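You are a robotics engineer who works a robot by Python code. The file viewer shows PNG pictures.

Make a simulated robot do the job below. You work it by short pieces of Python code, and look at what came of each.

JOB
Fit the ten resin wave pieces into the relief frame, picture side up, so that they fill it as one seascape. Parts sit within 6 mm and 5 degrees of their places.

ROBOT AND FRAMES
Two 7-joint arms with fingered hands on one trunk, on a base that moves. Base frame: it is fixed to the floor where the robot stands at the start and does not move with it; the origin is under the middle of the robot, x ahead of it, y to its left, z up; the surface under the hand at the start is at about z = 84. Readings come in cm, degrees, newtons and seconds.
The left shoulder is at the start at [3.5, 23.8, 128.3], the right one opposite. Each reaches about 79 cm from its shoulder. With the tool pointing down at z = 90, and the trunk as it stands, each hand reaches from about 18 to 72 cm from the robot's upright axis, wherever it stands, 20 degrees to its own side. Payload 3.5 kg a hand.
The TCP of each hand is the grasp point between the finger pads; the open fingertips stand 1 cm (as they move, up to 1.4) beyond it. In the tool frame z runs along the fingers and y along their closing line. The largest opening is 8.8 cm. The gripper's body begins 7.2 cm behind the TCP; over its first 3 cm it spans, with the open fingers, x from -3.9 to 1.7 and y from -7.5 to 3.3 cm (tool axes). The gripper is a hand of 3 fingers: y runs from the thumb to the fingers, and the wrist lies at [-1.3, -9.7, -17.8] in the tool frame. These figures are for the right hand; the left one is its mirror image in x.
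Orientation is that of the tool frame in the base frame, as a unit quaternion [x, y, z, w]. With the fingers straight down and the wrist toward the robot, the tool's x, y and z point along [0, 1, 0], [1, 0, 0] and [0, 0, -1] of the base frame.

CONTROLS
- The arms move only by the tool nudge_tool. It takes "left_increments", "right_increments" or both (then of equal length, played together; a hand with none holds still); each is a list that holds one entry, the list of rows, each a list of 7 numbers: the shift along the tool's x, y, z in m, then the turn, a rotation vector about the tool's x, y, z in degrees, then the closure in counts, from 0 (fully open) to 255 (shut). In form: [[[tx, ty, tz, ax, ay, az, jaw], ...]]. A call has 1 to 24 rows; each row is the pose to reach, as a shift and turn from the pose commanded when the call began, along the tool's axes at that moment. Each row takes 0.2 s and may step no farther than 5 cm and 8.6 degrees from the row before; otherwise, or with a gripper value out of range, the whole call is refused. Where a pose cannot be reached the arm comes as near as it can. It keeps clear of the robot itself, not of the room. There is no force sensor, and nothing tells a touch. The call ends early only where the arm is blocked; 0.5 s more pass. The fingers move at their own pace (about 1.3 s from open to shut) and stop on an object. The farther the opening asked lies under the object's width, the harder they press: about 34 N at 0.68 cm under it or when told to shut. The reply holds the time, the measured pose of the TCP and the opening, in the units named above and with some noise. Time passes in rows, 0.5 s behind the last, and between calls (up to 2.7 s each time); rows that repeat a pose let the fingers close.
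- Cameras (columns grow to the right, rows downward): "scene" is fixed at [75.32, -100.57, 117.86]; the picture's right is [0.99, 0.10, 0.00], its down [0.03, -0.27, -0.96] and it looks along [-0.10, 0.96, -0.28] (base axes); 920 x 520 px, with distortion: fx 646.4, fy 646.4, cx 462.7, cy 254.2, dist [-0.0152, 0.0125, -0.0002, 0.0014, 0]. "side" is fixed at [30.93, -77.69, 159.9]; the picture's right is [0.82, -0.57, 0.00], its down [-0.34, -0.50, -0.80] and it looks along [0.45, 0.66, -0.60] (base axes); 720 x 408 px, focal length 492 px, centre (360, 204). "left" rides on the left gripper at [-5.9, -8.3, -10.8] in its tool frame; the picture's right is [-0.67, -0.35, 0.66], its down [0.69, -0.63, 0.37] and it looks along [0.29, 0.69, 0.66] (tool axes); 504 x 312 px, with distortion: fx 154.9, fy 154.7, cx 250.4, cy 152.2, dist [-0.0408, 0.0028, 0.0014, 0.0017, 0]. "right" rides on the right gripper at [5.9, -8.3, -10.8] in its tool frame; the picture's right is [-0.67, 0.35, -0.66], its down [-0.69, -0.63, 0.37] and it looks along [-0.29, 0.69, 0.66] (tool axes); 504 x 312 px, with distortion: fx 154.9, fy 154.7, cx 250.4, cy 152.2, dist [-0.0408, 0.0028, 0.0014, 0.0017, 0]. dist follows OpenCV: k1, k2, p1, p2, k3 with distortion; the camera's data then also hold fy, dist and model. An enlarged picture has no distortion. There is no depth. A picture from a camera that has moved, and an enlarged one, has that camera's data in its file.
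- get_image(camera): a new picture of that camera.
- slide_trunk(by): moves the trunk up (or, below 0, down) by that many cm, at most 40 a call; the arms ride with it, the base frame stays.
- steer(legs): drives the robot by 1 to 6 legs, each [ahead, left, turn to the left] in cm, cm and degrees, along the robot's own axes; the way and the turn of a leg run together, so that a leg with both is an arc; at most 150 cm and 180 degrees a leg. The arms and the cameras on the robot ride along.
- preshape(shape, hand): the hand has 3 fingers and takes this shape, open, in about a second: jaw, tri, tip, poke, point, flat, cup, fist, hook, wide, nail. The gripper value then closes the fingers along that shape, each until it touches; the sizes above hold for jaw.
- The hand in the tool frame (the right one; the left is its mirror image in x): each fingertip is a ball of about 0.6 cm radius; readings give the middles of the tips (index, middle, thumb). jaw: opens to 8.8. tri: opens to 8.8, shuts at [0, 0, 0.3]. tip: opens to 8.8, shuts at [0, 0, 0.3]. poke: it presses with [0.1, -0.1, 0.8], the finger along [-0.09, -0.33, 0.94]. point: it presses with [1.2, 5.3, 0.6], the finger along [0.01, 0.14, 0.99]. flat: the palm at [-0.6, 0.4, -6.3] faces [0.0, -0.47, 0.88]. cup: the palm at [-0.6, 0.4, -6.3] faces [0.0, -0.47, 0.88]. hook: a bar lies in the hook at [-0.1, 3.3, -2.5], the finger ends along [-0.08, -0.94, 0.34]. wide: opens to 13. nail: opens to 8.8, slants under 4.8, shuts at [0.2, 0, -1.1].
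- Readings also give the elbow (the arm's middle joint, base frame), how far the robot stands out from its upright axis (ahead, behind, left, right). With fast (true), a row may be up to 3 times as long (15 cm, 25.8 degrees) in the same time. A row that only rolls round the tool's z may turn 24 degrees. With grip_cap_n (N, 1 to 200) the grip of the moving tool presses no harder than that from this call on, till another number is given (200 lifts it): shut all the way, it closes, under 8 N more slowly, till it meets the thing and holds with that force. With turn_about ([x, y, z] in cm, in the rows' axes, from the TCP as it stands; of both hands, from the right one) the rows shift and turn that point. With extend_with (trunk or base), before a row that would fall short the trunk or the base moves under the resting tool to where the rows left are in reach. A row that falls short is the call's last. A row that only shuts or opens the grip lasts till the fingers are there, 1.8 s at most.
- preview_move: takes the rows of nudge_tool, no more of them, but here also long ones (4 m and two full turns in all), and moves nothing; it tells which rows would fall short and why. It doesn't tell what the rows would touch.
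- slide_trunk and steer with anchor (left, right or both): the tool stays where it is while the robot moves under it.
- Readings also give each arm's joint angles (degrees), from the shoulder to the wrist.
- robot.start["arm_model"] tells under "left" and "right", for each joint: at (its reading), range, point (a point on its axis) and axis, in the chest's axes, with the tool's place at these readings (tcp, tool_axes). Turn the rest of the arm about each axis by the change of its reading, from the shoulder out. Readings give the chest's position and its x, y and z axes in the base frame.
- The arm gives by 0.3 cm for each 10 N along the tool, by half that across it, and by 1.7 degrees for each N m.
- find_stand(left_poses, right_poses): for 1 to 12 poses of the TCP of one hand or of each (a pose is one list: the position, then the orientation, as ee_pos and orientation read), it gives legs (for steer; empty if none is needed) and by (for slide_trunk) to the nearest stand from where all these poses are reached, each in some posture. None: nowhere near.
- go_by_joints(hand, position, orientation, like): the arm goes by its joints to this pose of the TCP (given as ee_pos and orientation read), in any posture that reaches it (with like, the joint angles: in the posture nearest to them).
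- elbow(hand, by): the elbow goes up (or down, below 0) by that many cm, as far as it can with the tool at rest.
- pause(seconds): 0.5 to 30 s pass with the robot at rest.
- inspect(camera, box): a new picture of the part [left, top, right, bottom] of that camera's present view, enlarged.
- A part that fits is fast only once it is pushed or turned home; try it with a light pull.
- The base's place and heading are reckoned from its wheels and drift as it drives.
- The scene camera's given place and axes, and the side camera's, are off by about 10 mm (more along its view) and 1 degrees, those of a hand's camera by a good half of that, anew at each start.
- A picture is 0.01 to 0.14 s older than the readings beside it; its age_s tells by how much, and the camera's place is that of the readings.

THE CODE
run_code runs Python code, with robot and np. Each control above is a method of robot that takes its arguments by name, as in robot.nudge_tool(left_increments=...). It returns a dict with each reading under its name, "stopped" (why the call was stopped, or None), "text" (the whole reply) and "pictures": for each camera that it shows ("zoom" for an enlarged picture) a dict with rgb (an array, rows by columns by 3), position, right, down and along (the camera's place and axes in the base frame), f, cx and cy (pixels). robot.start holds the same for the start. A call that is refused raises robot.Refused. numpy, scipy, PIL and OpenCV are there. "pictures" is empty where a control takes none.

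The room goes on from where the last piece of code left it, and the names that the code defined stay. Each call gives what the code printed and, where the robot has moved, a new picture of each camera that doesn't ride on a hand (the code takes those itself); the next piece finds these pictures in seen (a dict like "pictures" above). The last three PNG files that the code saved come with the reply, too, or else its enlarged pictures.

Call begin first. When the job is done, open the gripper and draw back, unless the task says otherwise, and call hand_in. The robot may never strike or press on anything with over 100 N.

Request:
begin()

```text
The code runs in /workdir/runs/start0.
clock: 0.0
left_ee_pos: [55.08, 19.0, 116.48]
left_orientation: [0.707, 0.707, -0.001, -0.001]
left_opening: 8.79
left_shape: jaw
left_fingertips: [[-0.5, 4.83, 0.24], [0.87, 5.0, 0.35], [0.02, -4.95, 0.09]]
left_joint angles: [52.9, 13.1, 1.6, 99.9, 69.6, -147.6, 73.9]
left_elbow: [28.78, 26.57, 111.73]
right_ee_pos: [42.17, -20.08, 106.98]
right_orientation: [0.708, 0.707, 0.0, 0.0]
right_opening: 8.73
right_shape: jaw
right_fingertips: [[0.52, 4.81, 0.24], [-0.93, 4.99, 0.26], [-0.03, -4.99, 0.11]]
right_joint angles: [25.8, -10.0, 7.7, 130.8, 51.6, -152.4, 55.4]
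right_elbow: [16.26, -17.68, 101.68]
trunk travel left (down, up): [-35.1, 10.4]
robot x, y, heading: [0.1, -0.02, 0.1]
stands out: [61.5, 23.0, 32.1, 30.8]
chest position: [-1.74, -0.04, 127.57]
chest axes: [[0.9995, 0.0, -0.0324], [0.0, 1.0, -0.0002], [0.0324, 0.0002, 0.9995]]
at 0 s; pictures: scene, side
```

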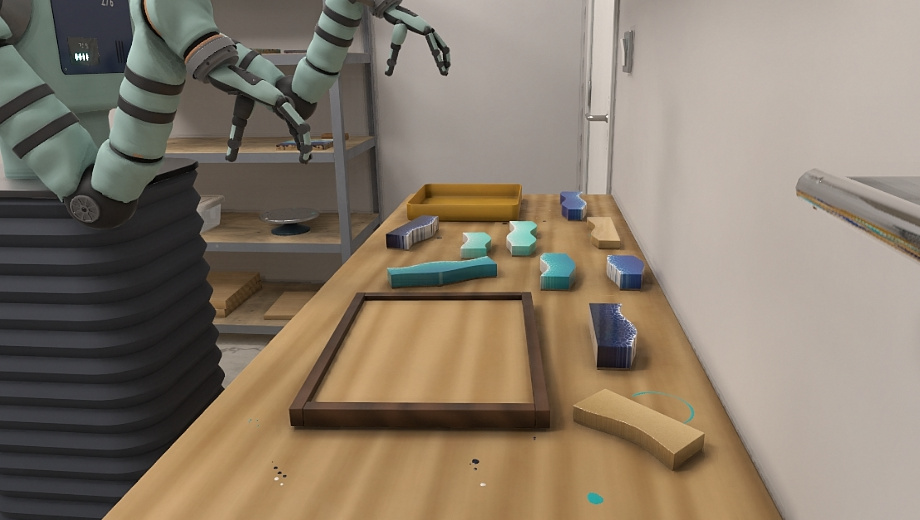

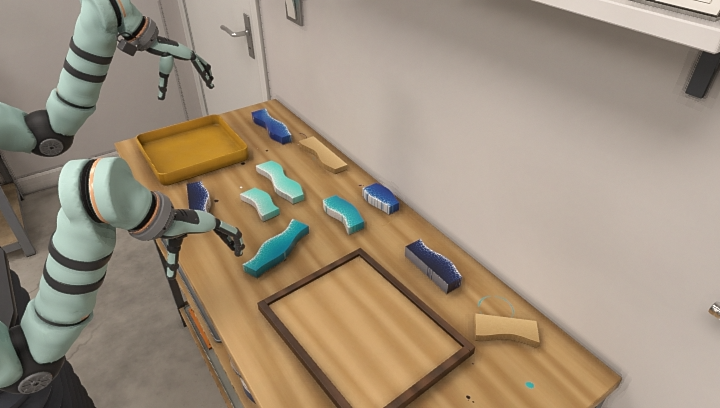

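```python
from PIL import Image
import cv2, os
print(robot.start.keys())
print(robot.start['arm_model'])
for k,p in robot.start['pictures'].items():
    print(k,{a:b for a,b in p.items() if a!='rgb'})
def save(img,name):
    Image.fromarray(np.asarray(img).astype(np.uint8)).save(name)
l=robot.get_image(camera='left'); r=robot.get_image(camera='right')
print(l['text'])
for k,p in list(l['pictures'].items())+list(r['pictures'].items()):
    print(k,{a:b for a,b in p.items() if a!='rgb'})
save(cv2.resize(np.vstack([l['pictures']['left']['rgb'],r['pictures']['right']['rgb']]),None,fx=2,fy=2,interpolation=cv2.INTER_CUBIC),'h.png')
z=robot.inspect(camera='side',box=[170,90,470,300])
print({a:b for a,b in z['pictures']['zoom'].items() if a!='rgb'}, z['pictures']['zoom']['rgb'].shape)
save(z['pictures']['zoom']['rgb'],'z1.png')
z=robot.inspect(camera='scene',box=[370,170,670,310])
save(z['pictures']['zoom']['rgb'],'z2.png')
```

```text
dict_keys(['stopped', 'text', 'clock', 'left_ee_pos', 'left_orientation', 'left_opening', 'left_shape', 'left_fingertips', 'left_joint angles', 'left_elbow', 'right_ee_pos', 'right_orientation', 'right_opening', 'right_shape', 'right_fingertips', 'right_joint angles', 'right_elbow', 'trunk travel left (down, up)', 'robot x, y, heading', 'stands out', 'chest position', 'chest axes', 'pictures', 'arm_model'])
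{'left': {'at': [52.92, 13.09, 1.56, 99.9, 69.55, -147.59, 73.94], 'range': [[-66.0, 170.0], [-23.0, 147.0], [-147.0, 147.0], [2.0, 144.0], [-164.0, 164.0], [-164.0, 164.0], [-172.0, 172.0]], 'point': [[3.7, 17.27, 0.12], [5.28, 23.78, 0.88], [12.49, 24.77, -4.49], [31.03, 26.47, -14.78], [37.77, 24.62, -8.21], [46.64, 20.24, 8.52], [50.1, 20.24, 4.24]], 'axis': [[0.0007, -0.9553, -0.2957], [0.6012, -0.2359, 0.7635], [-0.7971, -0.1095, 0.5938], [-0.04, -0.9716, -0.233], [-0.4564, 0.2252, -0.8608], [-0.9616, -0.2396, -0.1339], [-0.6284, -0.0002, 0.7779]], 'slides': [False, False, False, False, False, False, False], 'tcp': [56.93, 18.98, -8.92], 'tool_axes': [[-0.0001, 1.0, 0.0002], [0.9994, 0.0001, 0.0337], [0.0337, 0.0002, -0.9994]]}, 'right': {'at': [25.79, -10.04, 7.7, 130.84, 51.61, -152.36, 55.39], 'range': [[-66.0, 170.0], [-23.0, 147.0], [-147.0, 147.0], [2.0, 144.0], [-164.0, 164.0], [-164.0, 164.0], [-172.0, 172.0]], 'point': [[3.7, -17.33, 0.11], [4.56, -24.01, 0.3], [8.08, -22.19, -7.82], [18.93, -17.97, -25.63], [25.54, -18.76, -18.72], [34.09, -21.35, -1.46], [37.55, -21.35, -5.74]], 'axis': [[-0.0007, -0.9554, 0.2953], [-0.8994, -0.1285, -0.4178], [0.389, 0.2008, -0.8991], [0.0771, -0.9796, -0.1854], [0.4401, -0.1334, 0.888], [0.8688, -0.4917, 0.0587], [0.6285, 0.0002, -0.7778]], 'slides': [False, False, False, False, False, False, False], 'tcp': [44.38, -20.08, -18.91], 'tool_axes': [[-0.0001, 1.0, 0.0002], [0.9994, 0.0001, 0.0338], [0.0338, 0.0002, -0.9994]]}}
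scene {'position': array([  75.32, -100.57,  117.86]), 'right': array([0.9947, 0.1033, 0.    ]), 'down': array([ 0.0286, -0.2749, -0.961 ]), 'along': array([-0.0993,  0.9559, -0.2764]), 'f': 646.4, 'cx': 462.7, 'cy': 254.2, 'fy': 646.4, 'dist': array([-0.0152,  0.0125, -0.0002,  0.0014,  0.    ]), 'model': 'radial', 'age_s': 0.089}
right {'position': array([ 33.84, -14.11, 117.8 ]), 'right': array([ 0.3494, -0.6699,  0.6551]), 'down': array([-0.6306, -0.6853, -0.3644]), 'along': array([ 0.693 , -0.2858, -0.6619]), 'f': 154.9, 'cx': 250.4, 'cy': 152.2, 'fy': 154.7, 'dist': array([-0.0408,  0.0028,  0.0014,  0.0017,  0.    ]), 'model': 'radial', 'age_s': 0.106}
left {'position': array([ 46.81,  13.15, 127.23]), 'right': array([-0.349 , -0.6692, -0.656 ]), 'down': array([-0.6302,  0.6857, -0.3643]), 'along': array([ 0.6936,  0.2863, -0.661 ]), 'f': 154.9, 'cx': 250.4, 'cy': 152.2, 'fy': 154.7, 'dist': array([-0.0408,  0.0028,  0.0014,  0.0017,  0.    ]), 'model': 'radial', 'age_s': 0.102}
side {'position': array([ 30.93, -77.69, 159.9 ]), 'right': array([ 0.8228, -0.5684,  0.    ]), 'down': array([-0.3438, -0.4977, -0.7963]), 'along': array([ 0.4526,  0.6552, -0.6049]), 'f': 492.5, 'cx': 360.0, 'cy': 204.0, 'age_s': 0.1}
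taken
left {'position': array([ 46.81,  13.15, 127.23]), 'right': array([-0.349 , -0.6692, -0.656 ]), 'down': array([-0.6302,  0.6857, -0.3643]), 'along': array([ 0.6936,  0.2863, -0.661 ]), 'f': 154.9, 'cx': 250.4, 'cy': 152.2, 'fy': 154.7, 'dist': array([-0.0408,  0.0028,  0.0014,  0.0017,  0.    ]), 'model': 'radial', 'age_s': 0.102}
right {'position': array([ 33.84, -14.11, 117.8 ]), 'right': array([ 0.3494, -0.6699,  0.6551]), 'down': array([-0.6306, -0.6853, -0.3644]), 'along': array([ 0.693 , -0.2858, -0.6619]), 'f': 154.9, 'cx': 250.4, 'cy': 152.2, 'fy': 154.7, 'dist': array([-0.0408,  0.0028,  0.0014,  0.0017,  0.    ]), 'model': 'radial', 'age_s': 0.106}
{'position': array([ 30.93, -77.69, 159.9 ]), 'right': array([ 0.8228, -0.5684,  0.    ]), 'down': array([-0.3438, -0.4977, -0.7963]), 'along': array([ 0.4526,  0.6552, -0.6049]), 'f': 956.8, 'cx': 437.7, 'cy': 221.5, 'age_s': 0.1} (408, 720, 3)
at 0 s; pictures: h.png, z1.png, z2.png
```

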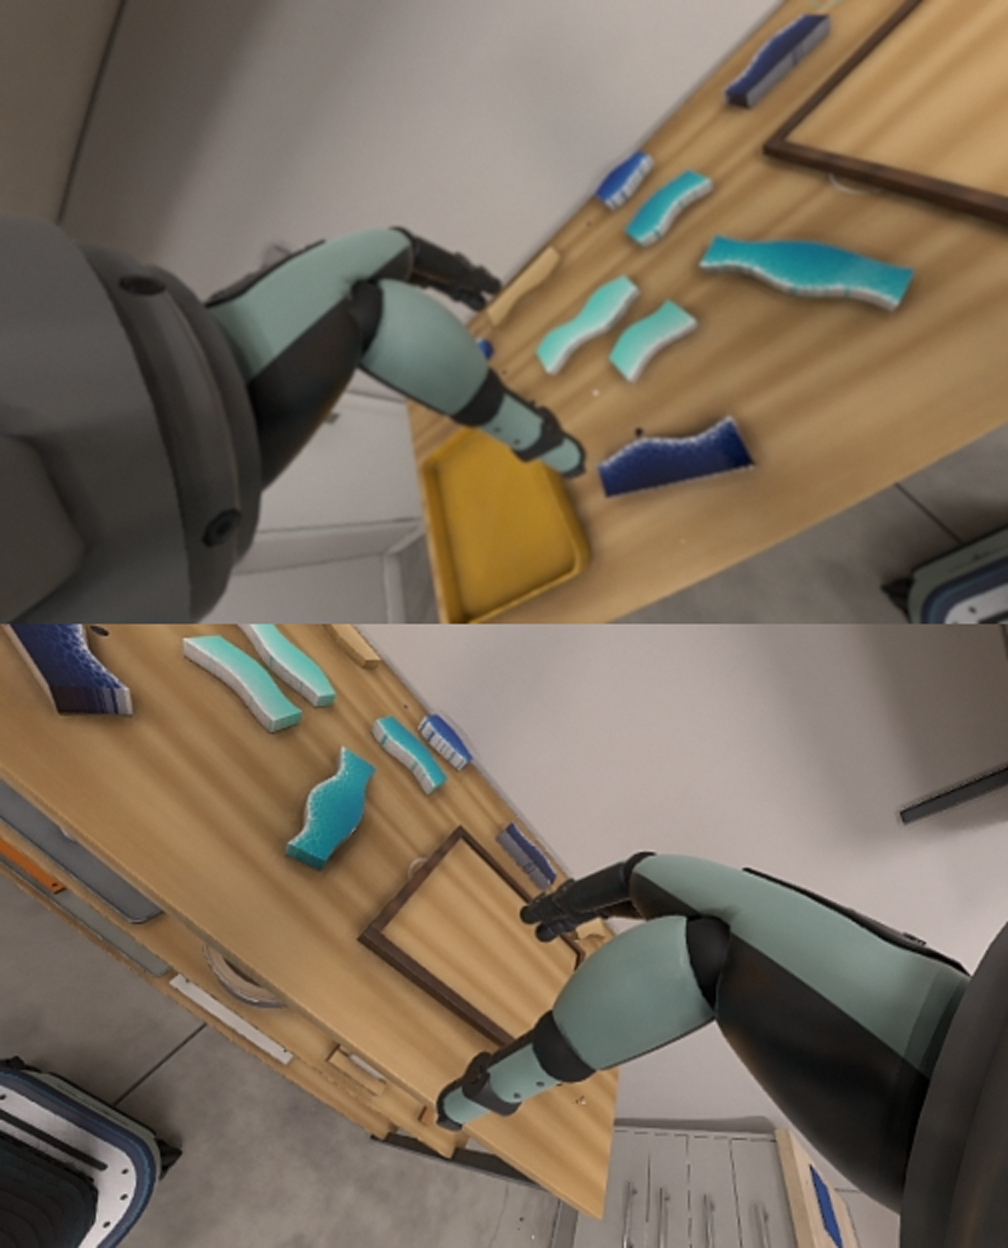

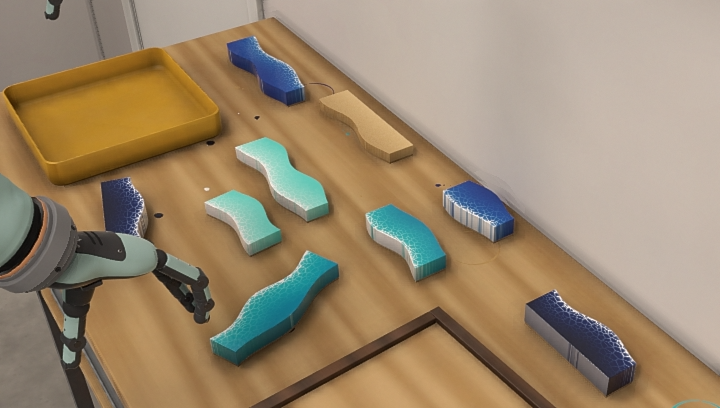

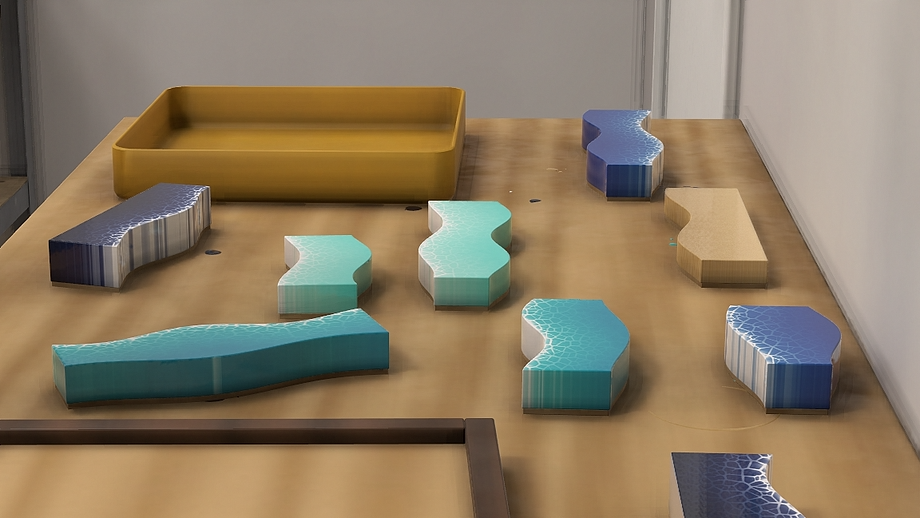

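```python
import pickle
from scipy.spatial.transform import Rotation as Rot
def camR(p): 
    M=np.array([p['right'],p['down'],p['along']],float)
    U,_,Vt=np.linalg.svd(M); return U@Vt
def proj(p,X):
    X=np.asarray(X,float); c=(X-np.asarray(p['position']))@camR(p).T
    x=c[...,0]/c[...,2]; y=c[...,1]/c[...,2]
    if 'dist' in p and p['dist'] is not None:
        k1,k2,p1,p2,k3=p['dist']; r2=x*x+y*y
        s=1+k1*r2+k2*r2*r2+k3*r2**3
        x,y=x*s+2*p1*x*y+p2*(r2+2*x*x), y*s+p1*(r2+2*y*y)+2*p2*x*y
    uv=np.stack([p['f']*x+p['cx'],p.get('fy',p['f'])*y+p['cy']],-1)
    uv[c[...,2]<=0]=-1e4
    return uv
def ray(p,uv):
    uv=np.asarray(uv,float)
    x=(uv[...,0]-p['cx'])/p['f']; y=(uv[...,1]-p['cy'])/p.get('fy',p['f'])
    if 'dist' in p and p['dist'] is not None:
        k1,k2,p1,p2,k3=p['dist']; x0,y0=x.copy(),y.copy()
        for i in range(30):
            r2=x*x+y*y; s=1+k1*r2+k2*r2*r2+k3*r2**3
            x,y=(x0-(2*p1*x*y+p2*(r2+2*x*x)))/s,(y0-(p1*(r2+2*y*y)+2*p2*x*y))/s
    d=np.stack([x,y,np.ones_like(x)],-1)@camR(p)
    return d/np.linalg.norm(d,axis=-1,keepdims=True)
def onz(p,uv,z):
    d=ray(p,uv); o=np.asarray(p['position'],float)
    t=(z-o[2])/d[...,2]
    return o+d*t[...,None]
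def ortho(p,z,xr,yr,s=10):
    # image: up = +x , left = +y
    xs=xr[1]-(np.arange(int((xr[1]-xr[0])*s))+.5)/s; ys=yr[1]-(np.arange(int((yr[1]-yr[0])*s))+.5)/s
    Y,X=np.meshgrid(ys,xs); P=np.stack([X,Y,np.full_like(X,z)],-1)
    uv=proj(p,P).astype(np.float32)
    im=cv2.remap(p['rgb'],uv[...,0],uv[...,1],cv2.INTER_CUBIC,borderValue=0)
    h,w=p['rgb'].shape[:2]
    m=(uv[...,0]>=1)&(uv[...,0]<w-2)&(uv[...,1]>=1)&(uv[...,1]<h-2)
    im[~m]=0
    return im,m
def mosaic(ps,z,xr,yr,s=10):
    out=None
    for p in ps:
        im,m=ortho(p,z,xr,yr,s)
        if out is None: out=im
        else: out[m]=im[m]
    return out
def grid(im,xr,yr,s,step=5):
    im=im.copy()
    for x in np.arange(np.ceil(xr[0]/step)*step,xr[1],step):
        v=int((xr[1]-x)*s); cv2.line(im,(0,v),(12,v),(255,0,0),1); cv2.putText(im,'%g'%x,(14,v+4),0,0.4,(255,0,0),1)
    for y in np.arange(np.ceil(yr[0]/step)*step,yr[1],step):
        u=int((yr[1]-y)*s); cv2.line(im,(u,0),(u,12),(255,0,0),1); cv2.putText(im,'%g'%y,(u-8,24),0,0.4,(255,0,0),1)
    return im
def zoom(cam,box):
    return robot.inspect(camera=cam,box=[int(b) for b in box])['pictures']['zoom']
side_t=[]
for (u,v) in [(110,90),(250,90),(160,170),(300,170),(240,250),(380,230),(260,306),(400,306)]:
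    side_t.append(zoom('side',[u,v,u+180,v+102]))
xr=(35,105); yr=(-65,65)
base=robot.start['pictures']
save(grid(mosaic([base['side']]+side_t,86.5,xr,yr,11),xr,yr,11),'o1.png')
save(grid(mosaic([base['scene']],86.5,xr,yr,11),xr,yr,11),'o2.png')
```

```text
at 0 s; pictures: o1.png, o2.png
```

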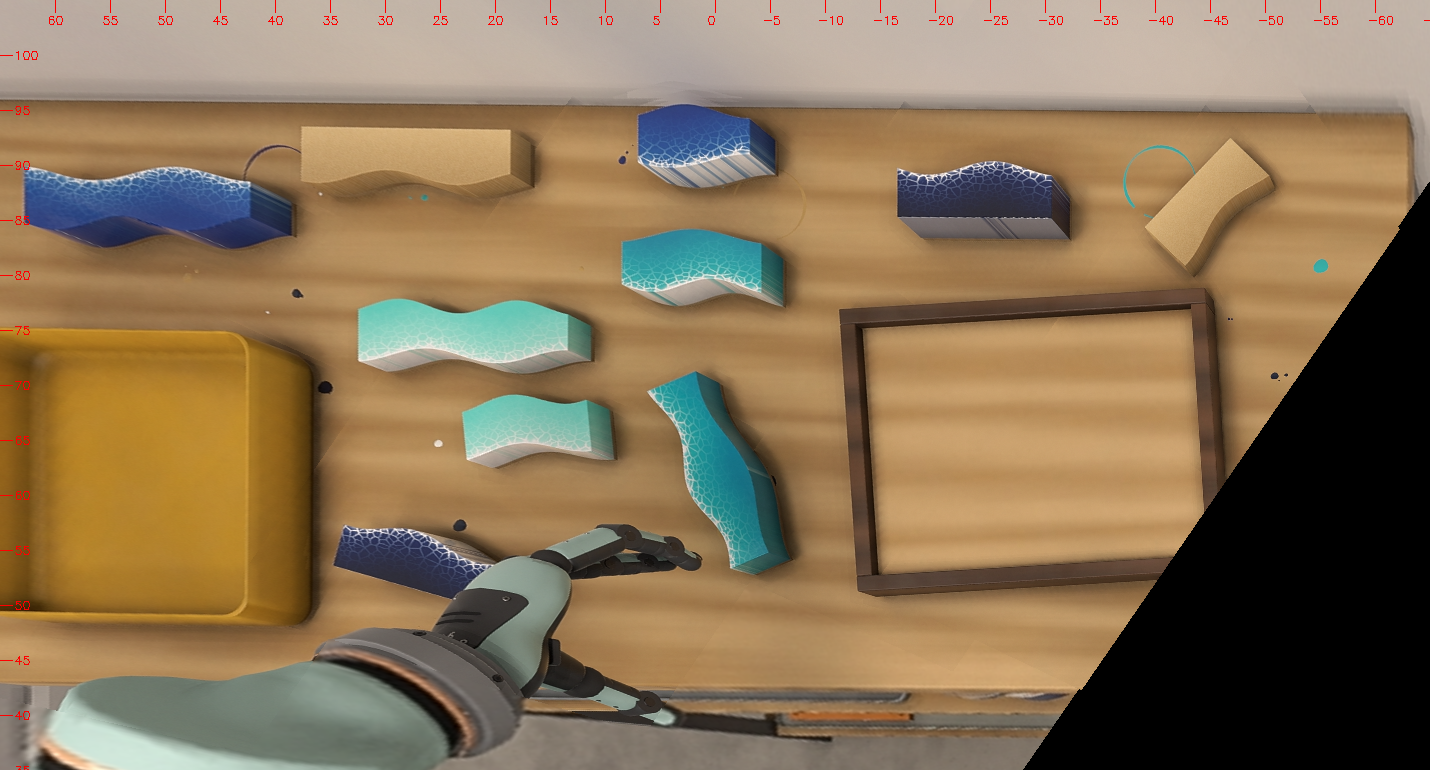

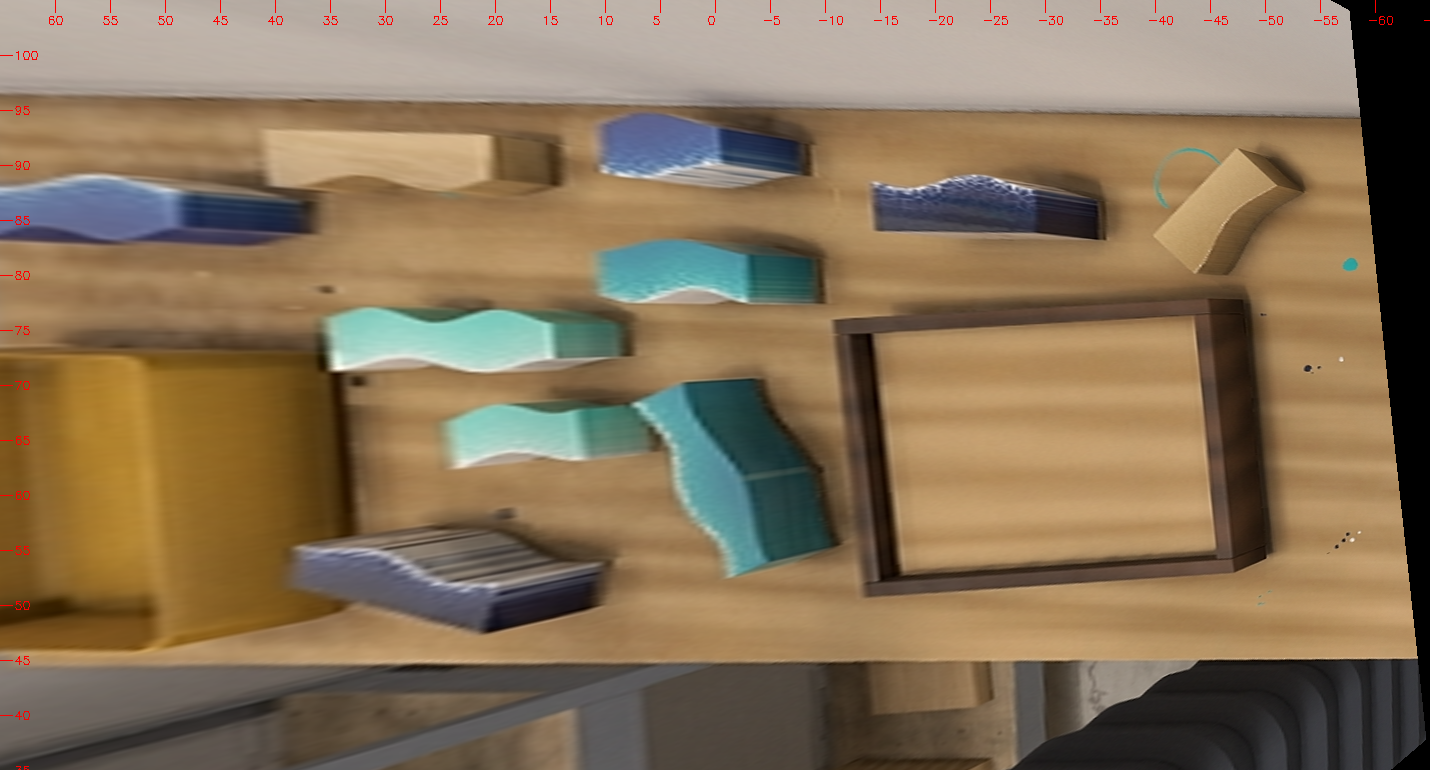

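```python
import time
def Rdown(yaw):
    # tool pointing down, yaw about base z (deg) from the nominal
    return Rot.from_euler('z',yaw,degrees=True)*Rot.from_matrix(np.array([[0,1,0],[1,0,0],[0,0,-1.]]).T)
def pose(p,yaw): return [float(a) for a in p]+[float(a) for a in Rdown(yaw).as_quat()]
for nm,ps in dict(a=[pose([92,2,86],0)],b=[pose([92,-44,86],0)],c=[pose([74,-20,86],0),pose([54,-40,86],0),pose([74,-40,86],0),pose([54,-20,86],0)],
                  d=[pose([74,-20,86],90)],e=[pose([74,-20,86],-90)],f=[pose([60,-20,86],180)],g=[pose([92,2,86],90)]).items():
    try:
        r=robot.find_stand(right_poses=ps); print(nm,r['text'])
    except Exception as e: print(nm,e)
save(zoom('scene',[280,275,570,440])['rgb'],'z1.png')
save(zoom('side',[250,240,490,408])['rgb'],'z2.png')
save(zoom('scene',[560,290,730,480])['rgb'],'z3.png')
```

```text
a legs: [[15.0, 15.0, 0.0], [0.0, 0.0, 15.0]]
by: -30.0
b legs: [[15.0, -15.0, 0.0], [0.0, 0.0, 15.0]]
by: -30.0
c legs: [[15.0, -7.5, 0.0]]
by: -10.0
d legs: [[15.0, -7.5, 0.0]]
by: -30.0
e legs: [[15.0, 0.0, 0.0]]
by: -30.0
f legs: [[15.0, 0.0, 0.0]]
by: -20.0
g legs: [[15.0, -15.0, 0.0], [0.0, 0.0, 90.0]]
by: -20.0
at 0 s; pictures: scene, side, z1.png, z2.png, z3.png
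```

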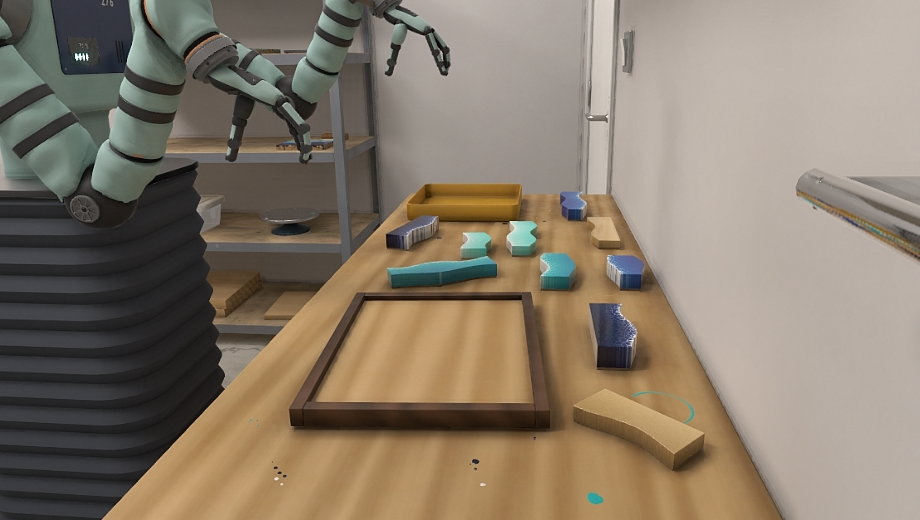

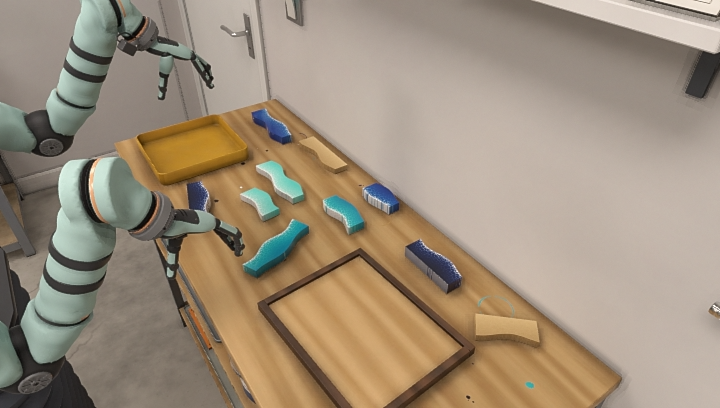

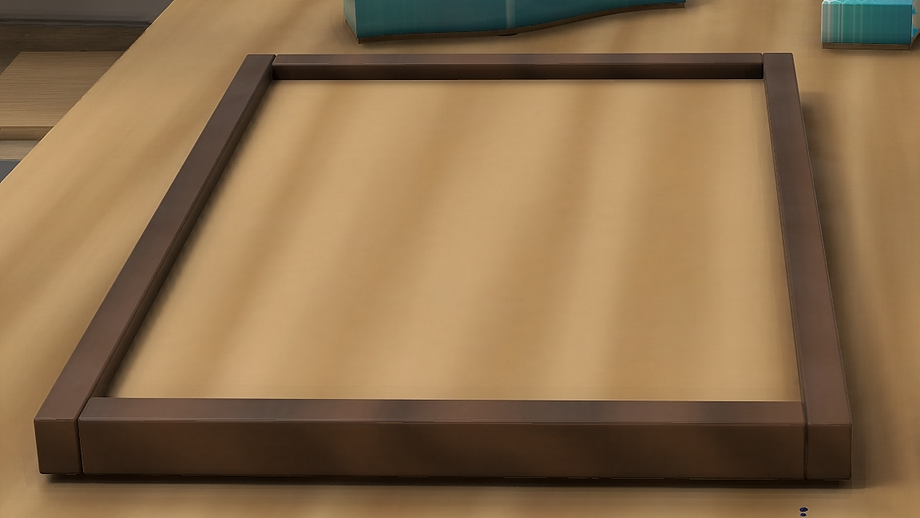

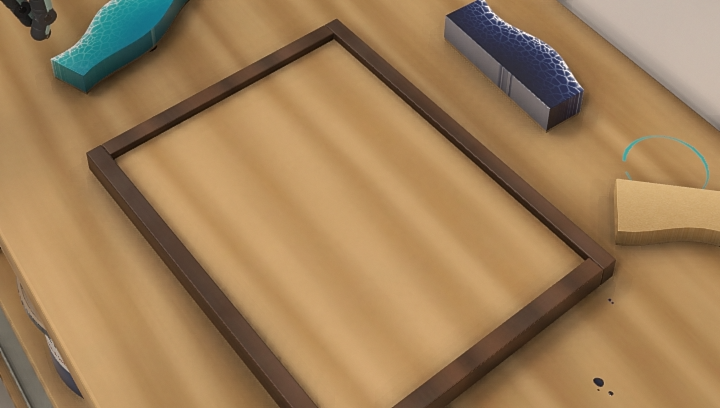

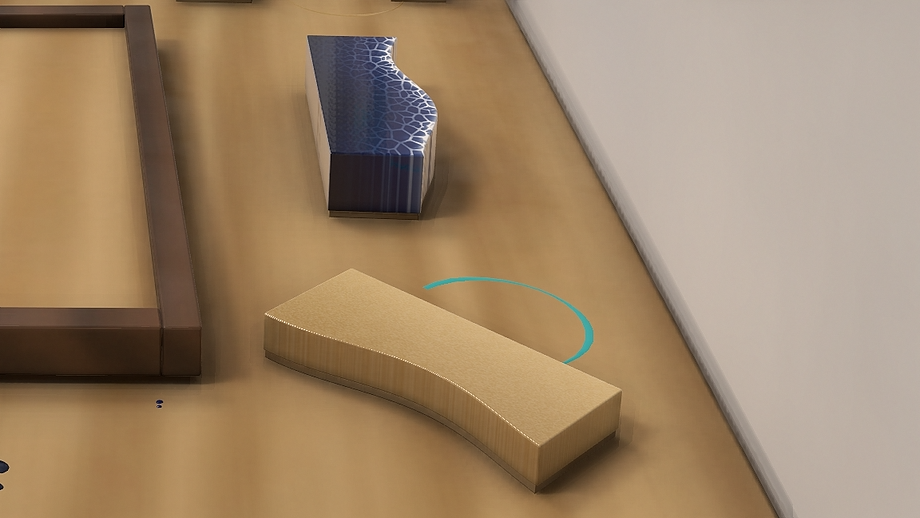

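```python
S=dict(robot.start)
def upd(r):
    for k,v in r.items():
        if k not in('pictures','text'): S[k]=v
    return r
def T_of(hand,s=None):
    s=s or S
    return np.array(s[hand+'_ee_pos'],float),Rot.from_quat(s[hand+'_orientation'])
JAW={'left':0,'right':0}
def rows_for(p0,R0,wps,jaw,step=3.0,astep=7.0):
    # wps: list of (p,R) ; linear interpolation
    rows=[]; pa,Ra=p0,R0
    for (pb,Rb) in wps:
        pb=np.asarray(pb,float)
        rv=(Ra.inv()*Rb).as_rotvec()
        n=int(max(1,np.ceil(np.linalg.norm(pb-pa)/step-1e-6),np.ceil(np.degrees(np.linalg.norm(rv))/astep-1e-6)))
        for i in range(1,n+1):
            rows.append((pa+(pb-pa)*i/n,Ra*Rot.from_rotvec(rv*i/n)))
        pa,Ra=pb,Rb
    return rows
def rel(p0,R0,p,R,jaw):
    return [float(a) for a in R0.inv().apply(p-p0)/100]+[float(a) for a in np.degrees((R0.inv()*R).as_rotvec())]+[float(jaw)]
def preview(hand,wps):
    p0,R0=T_of(hand); rows=[rel(p0,R0,np.asarray(p,float),R,JAW[hand]) for p,R in wps]
    return robot.preview_move(**{hand+'_increments':[rows]})
def move(hand,wps,step=3.0,astep=7.0,verbose=True,**kw):
    p0,R0=T_of(hand); rows=rows_for(p0,R0,wps,JAW[hand],step,astep)
    while rows:
        ch=rows[:20]; rows=rows[20:]
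        r=upd(robot.nudge_tool(**{hand+'_increments':[[rel(p0,R0,p,R,JAW[hand]) for p,R in ch]]},**kw))
        p0,R0=ch[-1]
        p,R=T_of(hand); e=np.linalg.norm(p-p0); ea=np.degrees((R.inv()*R0).magnitude())
        if r['stopped'] or e>1.0 or ea>3:
            print('STOP',r['stopped'],'err',e,ea); print(r['text']); return False
    if verbose: print(hand,np.round(p,2),'err',np.round(p-p0,2),round(ea,2),'q',S[hand+'_joint angles'])
    return True
print(preview('right',[([55,-20,107],Rdown(0))])['text'])
r=upd(robot.pause(seconds=0.5)); print(r['text'])
r=upd(robot.pause(seconds=0.5)); print(r['text'])
print(r['right_ee_pos'],r['right_orientation'])
```

```text
every row is in reach
right fingertips at the last pose, as now bent (base frame): [[59.8, -19.5, 107.0], [59.9, -20.8, 106.9], [49.9, -20.0, 107.1]]
clock: 0.5
left_ee_pos: [55.03, 19.01, 116.51]
left_orientation: [0.707, 0.707, -0.001, -0.001]
left_opening: 8.79
left_shape: jaw
left_fingertips: [[-0.5, 4.83, 0.24], [0.87, 5.0, 0.35], [0.02, -4.95, 0.09]]
left_joint angles: [52.9, 13.0, 1.7, 100.0, 69.8, -148.0, 74.1]
left_elbow: [28.78, 26.57, 111.73]
right_ee_pos: [42.19, -20.06, 106.94]
right_orientation: [0.708, 0.707, 0.0, 0.0]
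right_opening: 8.73
right_shape: jaw
right_fingertips: [[0.52, 4.81, 0.24], [-0.93, 4.99, 0.26], [-0.03, -4.99, 0.11]]
right_joint angles: [25.7, -10.0, 7.6, 130.7, 51.6, -152.2, 55.4]
right_elbow: [16.43, -18.11, 101.45]
trunk travel left (down, up): [-35.1, 10.4]
robot x, y, heading: [0.1, -0.02, 0.1]
stands out: [61.4, 23.0, 32.0, 30.8]
chest position: [-1.74, -0.05, 127.57]
chest axes: [[0.9995, 0.0, -0.0324], [0.0, 1.0, -0.0002], [0.0324, 0.0002, 0.9995]]
clock: 1.0
left_ee_pos: [55.03, 19.0, 116.5]
left_orientation: [0.707, 0.707, -0.001, -0.001]
left_opening: 8.79
left_shape: jaw
left_fingertips: [[-0.5, 4.83, 0.24], [0.87, 5.0, 0.35], [0.02, -4.95, 0.09]]
left_joint angles: [52.9, 13.0, 1.7, 100.0, 69.8, -148.0, 74.1]
left_elbow: [28.78, 26.57, 111.73]
right_ee_pos: [42.19, -20.07, 106.94]
right_orientation: [0.708, 0.707, 0.0, 0.0]
right_opening: 8.73
right_shape: jaw
right_fingertips: [[0.52, 4.81, 0.24], [-0.93, 4.99, 0.26], [-0.03, -4.99, 0.11]]
right_joint angles: [25.7, -10.0, 7.6, 130.7, 51.6, -152.2, 55.4]
right_elbow: [16.43, -18.11, 101.45]
trunk travel left (down, up): [-35.1, 10.4]
robot x, y, heading: [0.1, -0.02, 0.1]
stands out: [61.4, 23.0, 32.0, 30.8]
chest position: [-1.74, -0.04, 127.57]
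chest axes: [[0.9995, 0.0, -0.0324], [0.0, 1.0, -0.0002], [0.0324, 0.0002, 0.9995]]
[42.19, -20.07, 106.94] [0.708, 0.707, 0.0, 0.0]
at 1 s; pictures: scene, side
```

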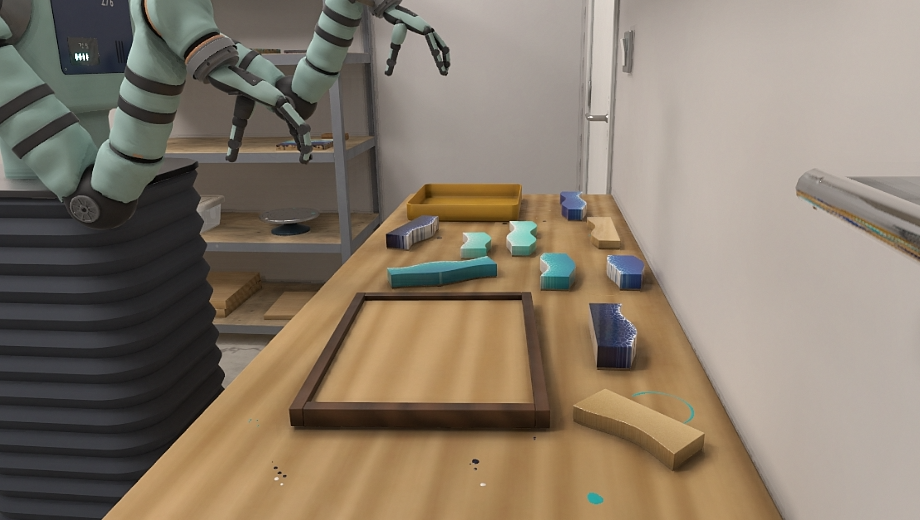

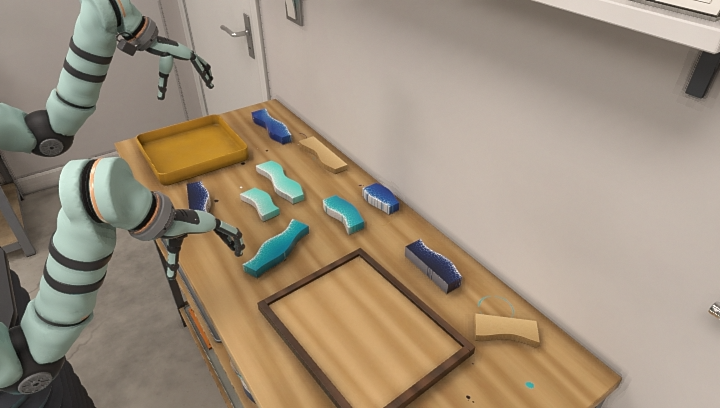

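```python
AM=robot.start['arm_model']
def fk(hand,q,chest=None,full=False):
    m=AM[hand]; R=np.eye(3); t=np.zeros(3); pts=[]; axs=[]
    for i in range(7):
        a=np.array(m['axis'][i]); a=a/np.linalg.norm(a); pt=np.array(m['point'][i])
        pts.append(R@pt+t); axs.append(R@a)
        Ri=Rot.from_rotvec(a*np.radians(q[i]-m['at'][i])).as_matrix()
        t=t+R@(pt-Ri@pt); R=R@Ri
    p=R@np.array(m['tcp'])+t; Rt=R@np.array(m['tool_axes']).T
    cp,cR=chest if chest is not None else (np.array(S['chest position']),np.array(S['chest axes']).T)
    if full: return cR@p+cp,cR@Rt,np.array(pts)@cR.T+cp,np.array(axs)@cR.T
    return cR@p+cp,cR@Rt
print(fk('right',S['right_joint angles']))
move('right',[([58,-35,105],Rdown(0))])
print(fk('right',S['right_joint angles']), S['chest position'])
t=time.time(); a=robot.get_image(camera='right')['pictures']['right']; print(time.time()-t)
t=time.time(); z=zoom('right',[100,50,226,128]); print(time.time()-t,{k:v for k,v in z.items() if k!='rgb'})
save(cv2.resize(np.vstack([a['rgb'],z['rgb']]),None,fx=2,fy=2,interpolation=cv2.INTER_CUBIC),'h.png')
```

```text
(array([ 42.01630615, -20.06250885, 107.14280799]), array([[-1.19647456e-03,  9.99995436e-01, -7.05297753e-04],
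       [ 9.99998815e-01,  1.21041898e-03,  1.00226447e-03],
       [ 1.00632635e-03, -7.04110985e-04, -9.99995693e-01]]))
right [ 57.97 -34.79 105.16] err [-0.03  0.21  0.16] 0.08 q [38.5, 26.4, 9.4, 86.9, 57.2, -108.4, 35.4]
(array([ 57.76403773, -34.80518527, 105.5047455 ]), array([[-7.76609573e-04,  1.00000904e+00,  4.46629368e-04],
       [ 9.99999877e-01,  7.63828107e-04, -2.91673381e-04],
       [-2.88470609e-04,  4.46381021e-04, -1.00000950e+00]])) [-1.63, -0.02, 127.72]
1.1426358222961426
0.800391435623169 {'position': array([ 49.61, -28.84, 115.99]), 'right': array([ 0.3506, -0.6691,  0.6552]), 'down': array([-0.6299, -0.6863, -0.3636]), 'along': array([ 0.693 , -0.2852, -0.6621]), 'f': 567.6, 'cx': 591.7, 'cy': 401.6, 'age_s': 0.098}
at 4 s; pictures: scene, side, h.png
```

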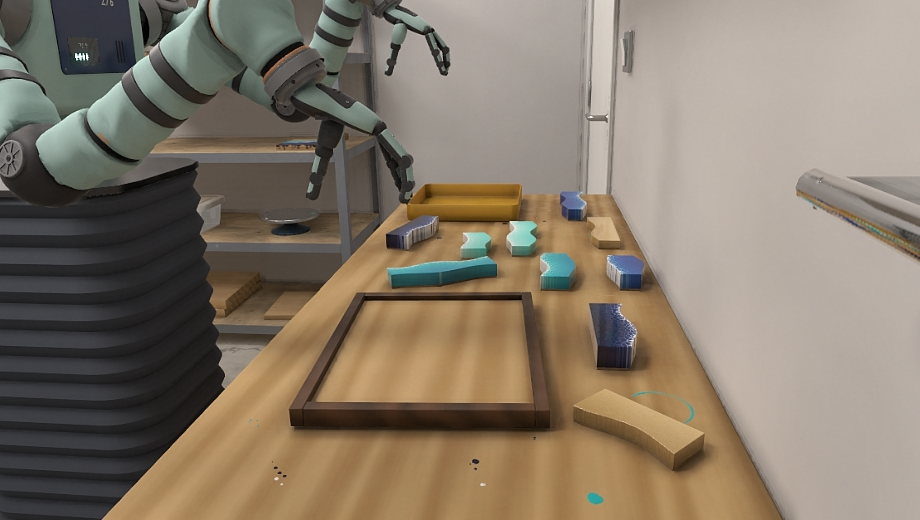

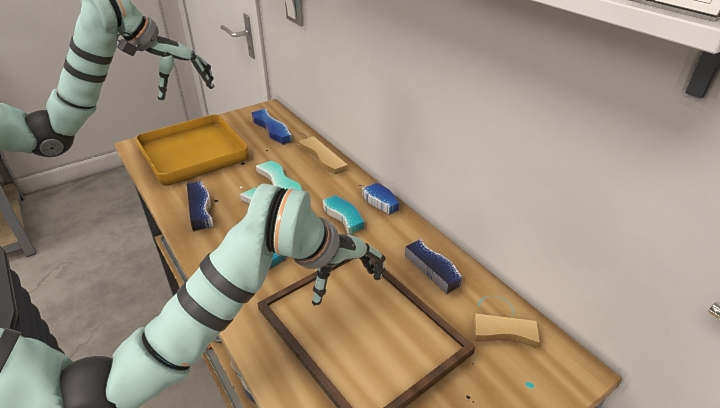

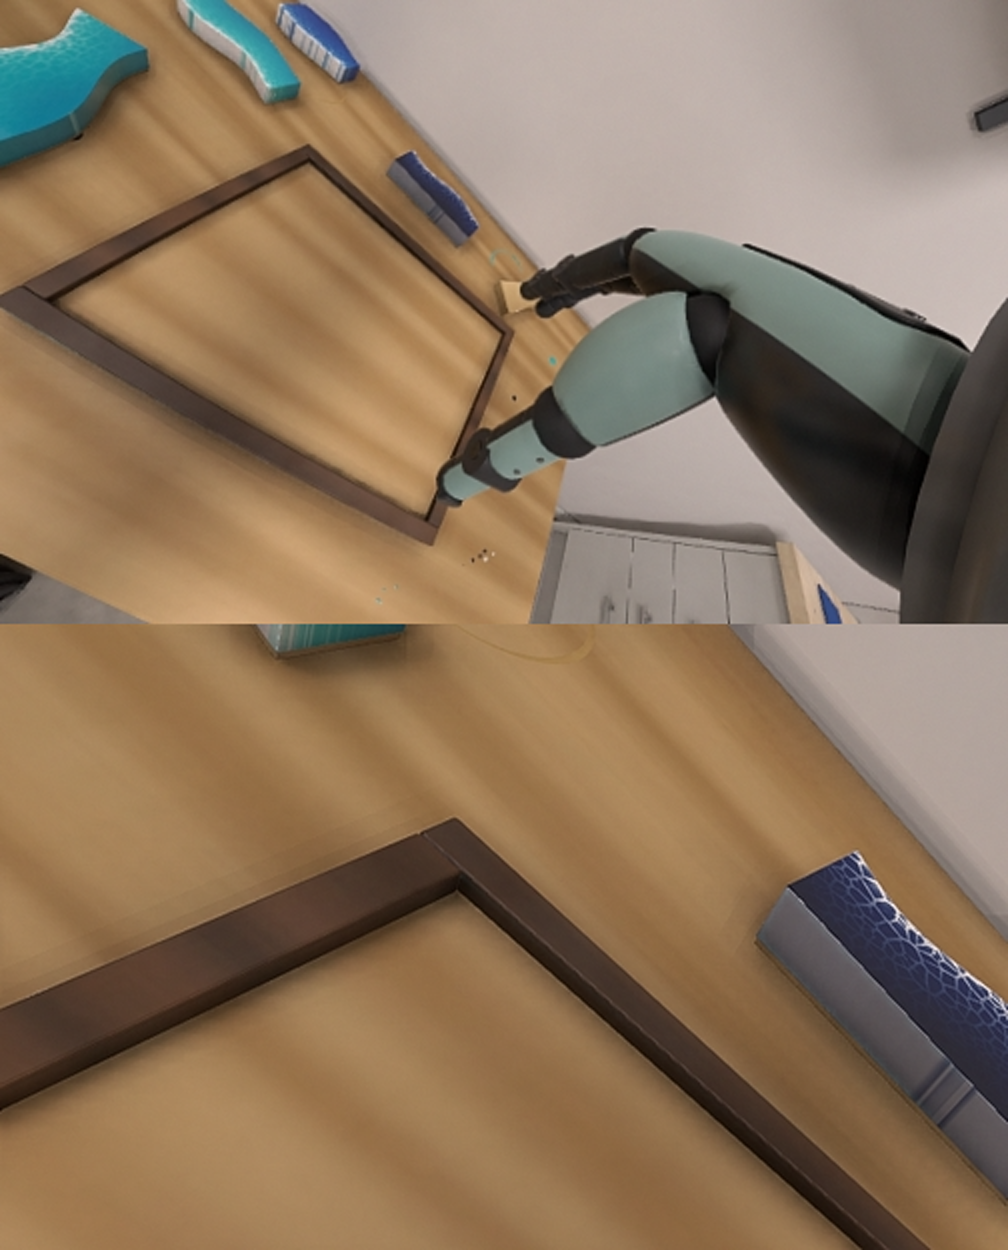

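```python
OBJ={'blueL':(87,52,11,0),'sandL':(91,28,10.5,0),'blueS':(92.3,2,6,0),'navyS':(87.5,-23.5,8,0),'sandS':(86.5,-45.5,6.5,45),'tealS':(81.3,2,7.3,0),
     'mintL':(74.5,23,10.5,0),'mintS':(66.3,17,6.5,0),'tealL':(62,-0.3,10,-72),'navyL':(53,26,9,-14)}
def objpts(o,w=4.5):
    x,y,hl,a=o; u=np.array([-np.sin(np.radians(a)),np.cos(np.radians(a))]); v=np.array([u[1],-u[0]])
    return np.array([[*(np.array([x,y])+i*(hl+1)*u+j*w*v),z] for i in(-1,1) for j in(-1,1) for z in(84,87.5)])
REG={k:objpts(o) for k,o in OBJ.items()}
def sq(x,y,h,z0=84,z1=86): return np.array([[x+i*h,y+j*h,z] for i in(-1,1) for j in(-1,1) for z in(z0,z1)])
REG.update(fFL=sq(74,-14,5),fNL=sq(54,-16,5),fFR=sq(76,-44,5),fNR=sq(55,-45,5),sp1=sq(55,-52,4,84,84),sp2=sq(76,-52,8,84,84),sp3=sq(75,39,7,84,84))
SIZE={'left':(504,312),'right':(504,312),'side':(720,408),'scene':(920,520)}
def shot_pts(cam,full,pts,margin=2,need=0.7):
    W,H=SIZE[cam]; uv=proj(full,pts)
    if (uv<-5e3).any(): return None
    c=(np.asarray(pts)-full['position'])@camR(full).T
    if cam in('left','right') and (np.hypot(c[:,0],c[:,1])/c[:,2]).min()>2.0: return None
    lo=uv.min(0)-margin; hi=uv.max(0)+margin
    l2=np.maximum(lo,0); h2=np.minimum(hi,[W,H])
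    if (h2<=l2).any() or np.prod(h2-l2)<need*np.prod(hi-lo): return None
    cc=(l2+h2)/2; hw=np.maximum((h2-l2)/2,[W/12,H/12])
    l2=np.maximum(cc-hw,0); h2=np.minimum(cc+hw,[W,H])
    return zoom(cam,[np.floor(l2[0]),np.floor(l2[1]),np.ceil(h2[0]),np.ceil(h2[1])])
VIEWS=[]
def collect(cam,names=None,maxd=75):
    full=robot.get_image(camera=cam)['pictures'][cam]; tiles={}
    for k,pts in REG.items():
        if names and k not in names: continue
        if cam in('left','right'):
            if np.linalg.norm(pts.mean(0)-full['position'])>maxd: continue
            uv=proj(full,pts.mean(0)[None])[0]
            u=uv[0] if cam=='right' else 504-uv[0]
            if u>280 and uv[1]>110: continue
        t=shot_pts(cam,full,pts,margin=3 if cam in('left','right') else 8)
        if t is not None: tiles[k]=t
    V=dict(cam=cam,full=full,tiles=tiles,S=dict(S)); VIEWS.append(V); print(len(VIEWS)-1,cam,list(tiles)); return V
collect('right'); collect('left'); collect('scene')
print(preview('right',[([55,-35,112],Rdown(-35))])['text'])
print(preview('right',[([60,-15,105],Rdown(30))])['text'])
```

```text
0 right ['blueS', 'navyS', 'sandS', 'tealS', 'fFL', 'fNL', 'fFR', 'fNR', 'sp1', 'sp2']
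1 left ['sandL', 'blueS', 'navyS', 'tealS', 'mintL', 'mintS', 'tealL', 'navyL', 'fFL', 'sp3']
2 scene ['blueL', 'sandL', 'blueS', 'navyS', 'sandS', 'tealS', 'mintL', 'mintS', 'tealL', 'navyL', 'fFL', 'fNL', 'fFR', 'fNR', 'sp1', 'sp2', 'sp3']
every row is in reach
right fingertips at the last pose, as now bent (base frame): [[59.3, -37.6, 111.9], [58.5, -38.8, 111.8], [50.8, -32.3, 112.0]]
every row is in reach
right fingertips at the last pose, as now bent (base frame): [[63.9, -12.3, 104.9], [64.7, -13.4, 104.8], [55.6, -17.7, 105.0]]
at 4 s; pictures: scene, side, 070_zoom.png, 071_zoom.png, 072_zoom.png
```

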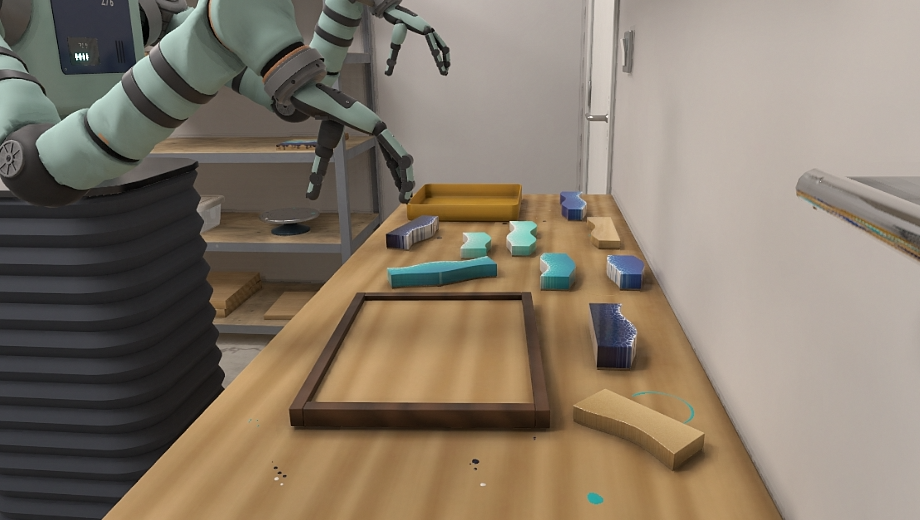

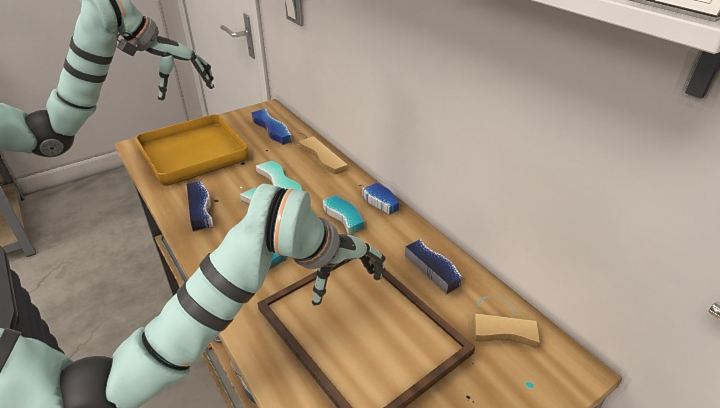

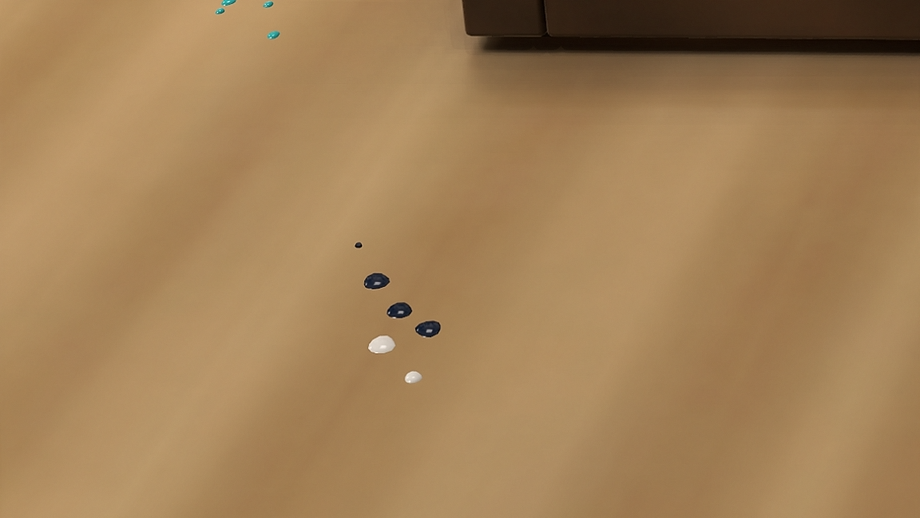

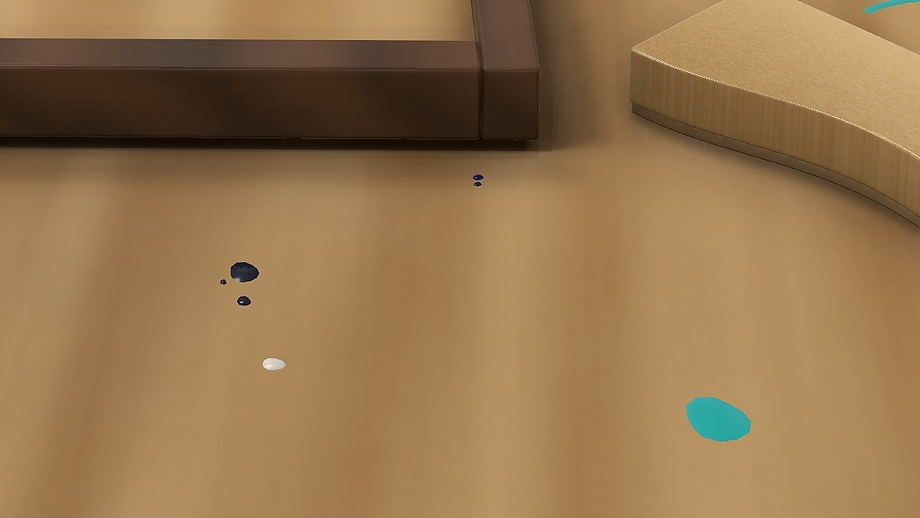

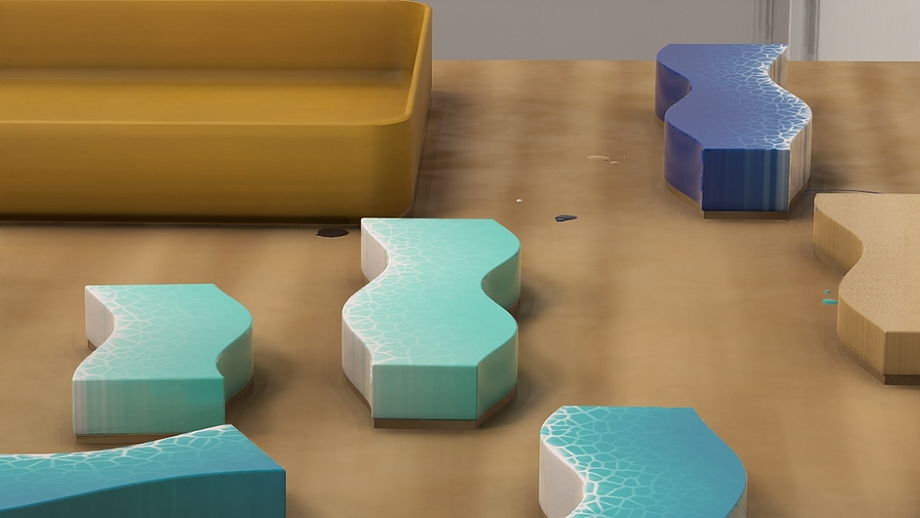

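```python
def tilt(R,ax,deg): return Rot.from_euler(ax,deg,degrees=True)*R
def go(hand,p,R,**kw):
    t=preview(hand,[(p,R)])['text']
    if not t.startswith('every row'): print('PREVIEW',t); return False
    ok=move(hand,[(p,R)],**kw); upd(robot.pause(seconds=0.6)); return ok
if go('right',[55,-42,110],Rdown(-40)): collect('right')
if go('right',[60,-15,104],Rdown(30)): collect('right')
if go('right',[60,-12,112],tilt(Rdown(0),'y',-15)): collect('right')
if go('right',[45,-48,104],Rdown(-10)): collect('right')
if go('right',[25,-48,104],Rdown(-30)): collect('side')
```

```text
right [ 55.06 -42.23 110.03] err [ 0.06 -0.23  0.03] 0.52 q [42.3, 23.6, 17.2, 91.7, 41.6, -129.6, 70.3]
3 right ['navyS', 'sandS', 'fFR', 'fNR', 'sp1', 'sp2']
right [ 59.82 -15.19 104.1 ] err [-0.18 -0.19  0.1 ] 0.15 q [47.3, 14.8, -4.8, 79.1, 61.1, -102.1, 21.3]
4 right ['sandL', 'blueS', 'navyS', 'tealS', 'mintL', 'mintS', 'tealL', 'fFL', 'fNL']
right [ 60.13 -11.77 111.94] err [ 0.13  0.23 -0.06] 0.09 q [48.3, 12.0, -14.0, 95.3, 36.9, -106.3, 60.9]
5 right ['sandL', 'blueS', 'navyS', 'sandS', 'tealS', 'mintL', 'tealL', 'fFL', 'fFR', 'sp2']
right [ 44.84 -47.86 104.18] err [-0.16  0.14  0.18] 0.32 q [15.4, 37.3, 24.5, 105.4, 70.9, -113.2, 39.7]
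6 right ['navyS', 'sandS', 'fFL', 'fFR', 'fNR', 'sp1', 'sp2']
right [ 25.03 -47.86 104.02] err [0.03 0.14 0.02] 0.26 q [-16.1, 29.2, 42.7, 140.3, 79.5, -125.3, 62.4]
7 side ['blueL', 'sandL', 'blueS', 'navyS', 'sandS', 'tealS', 'mintL', 'mintS', 'tealL', 'navyL', 'fFL', 'fNL', 'fFR', 'sp3']
at 19 s; pictures: scene, side, 139_zoom.png, 140_zoom.png, 141_zoom.png
```

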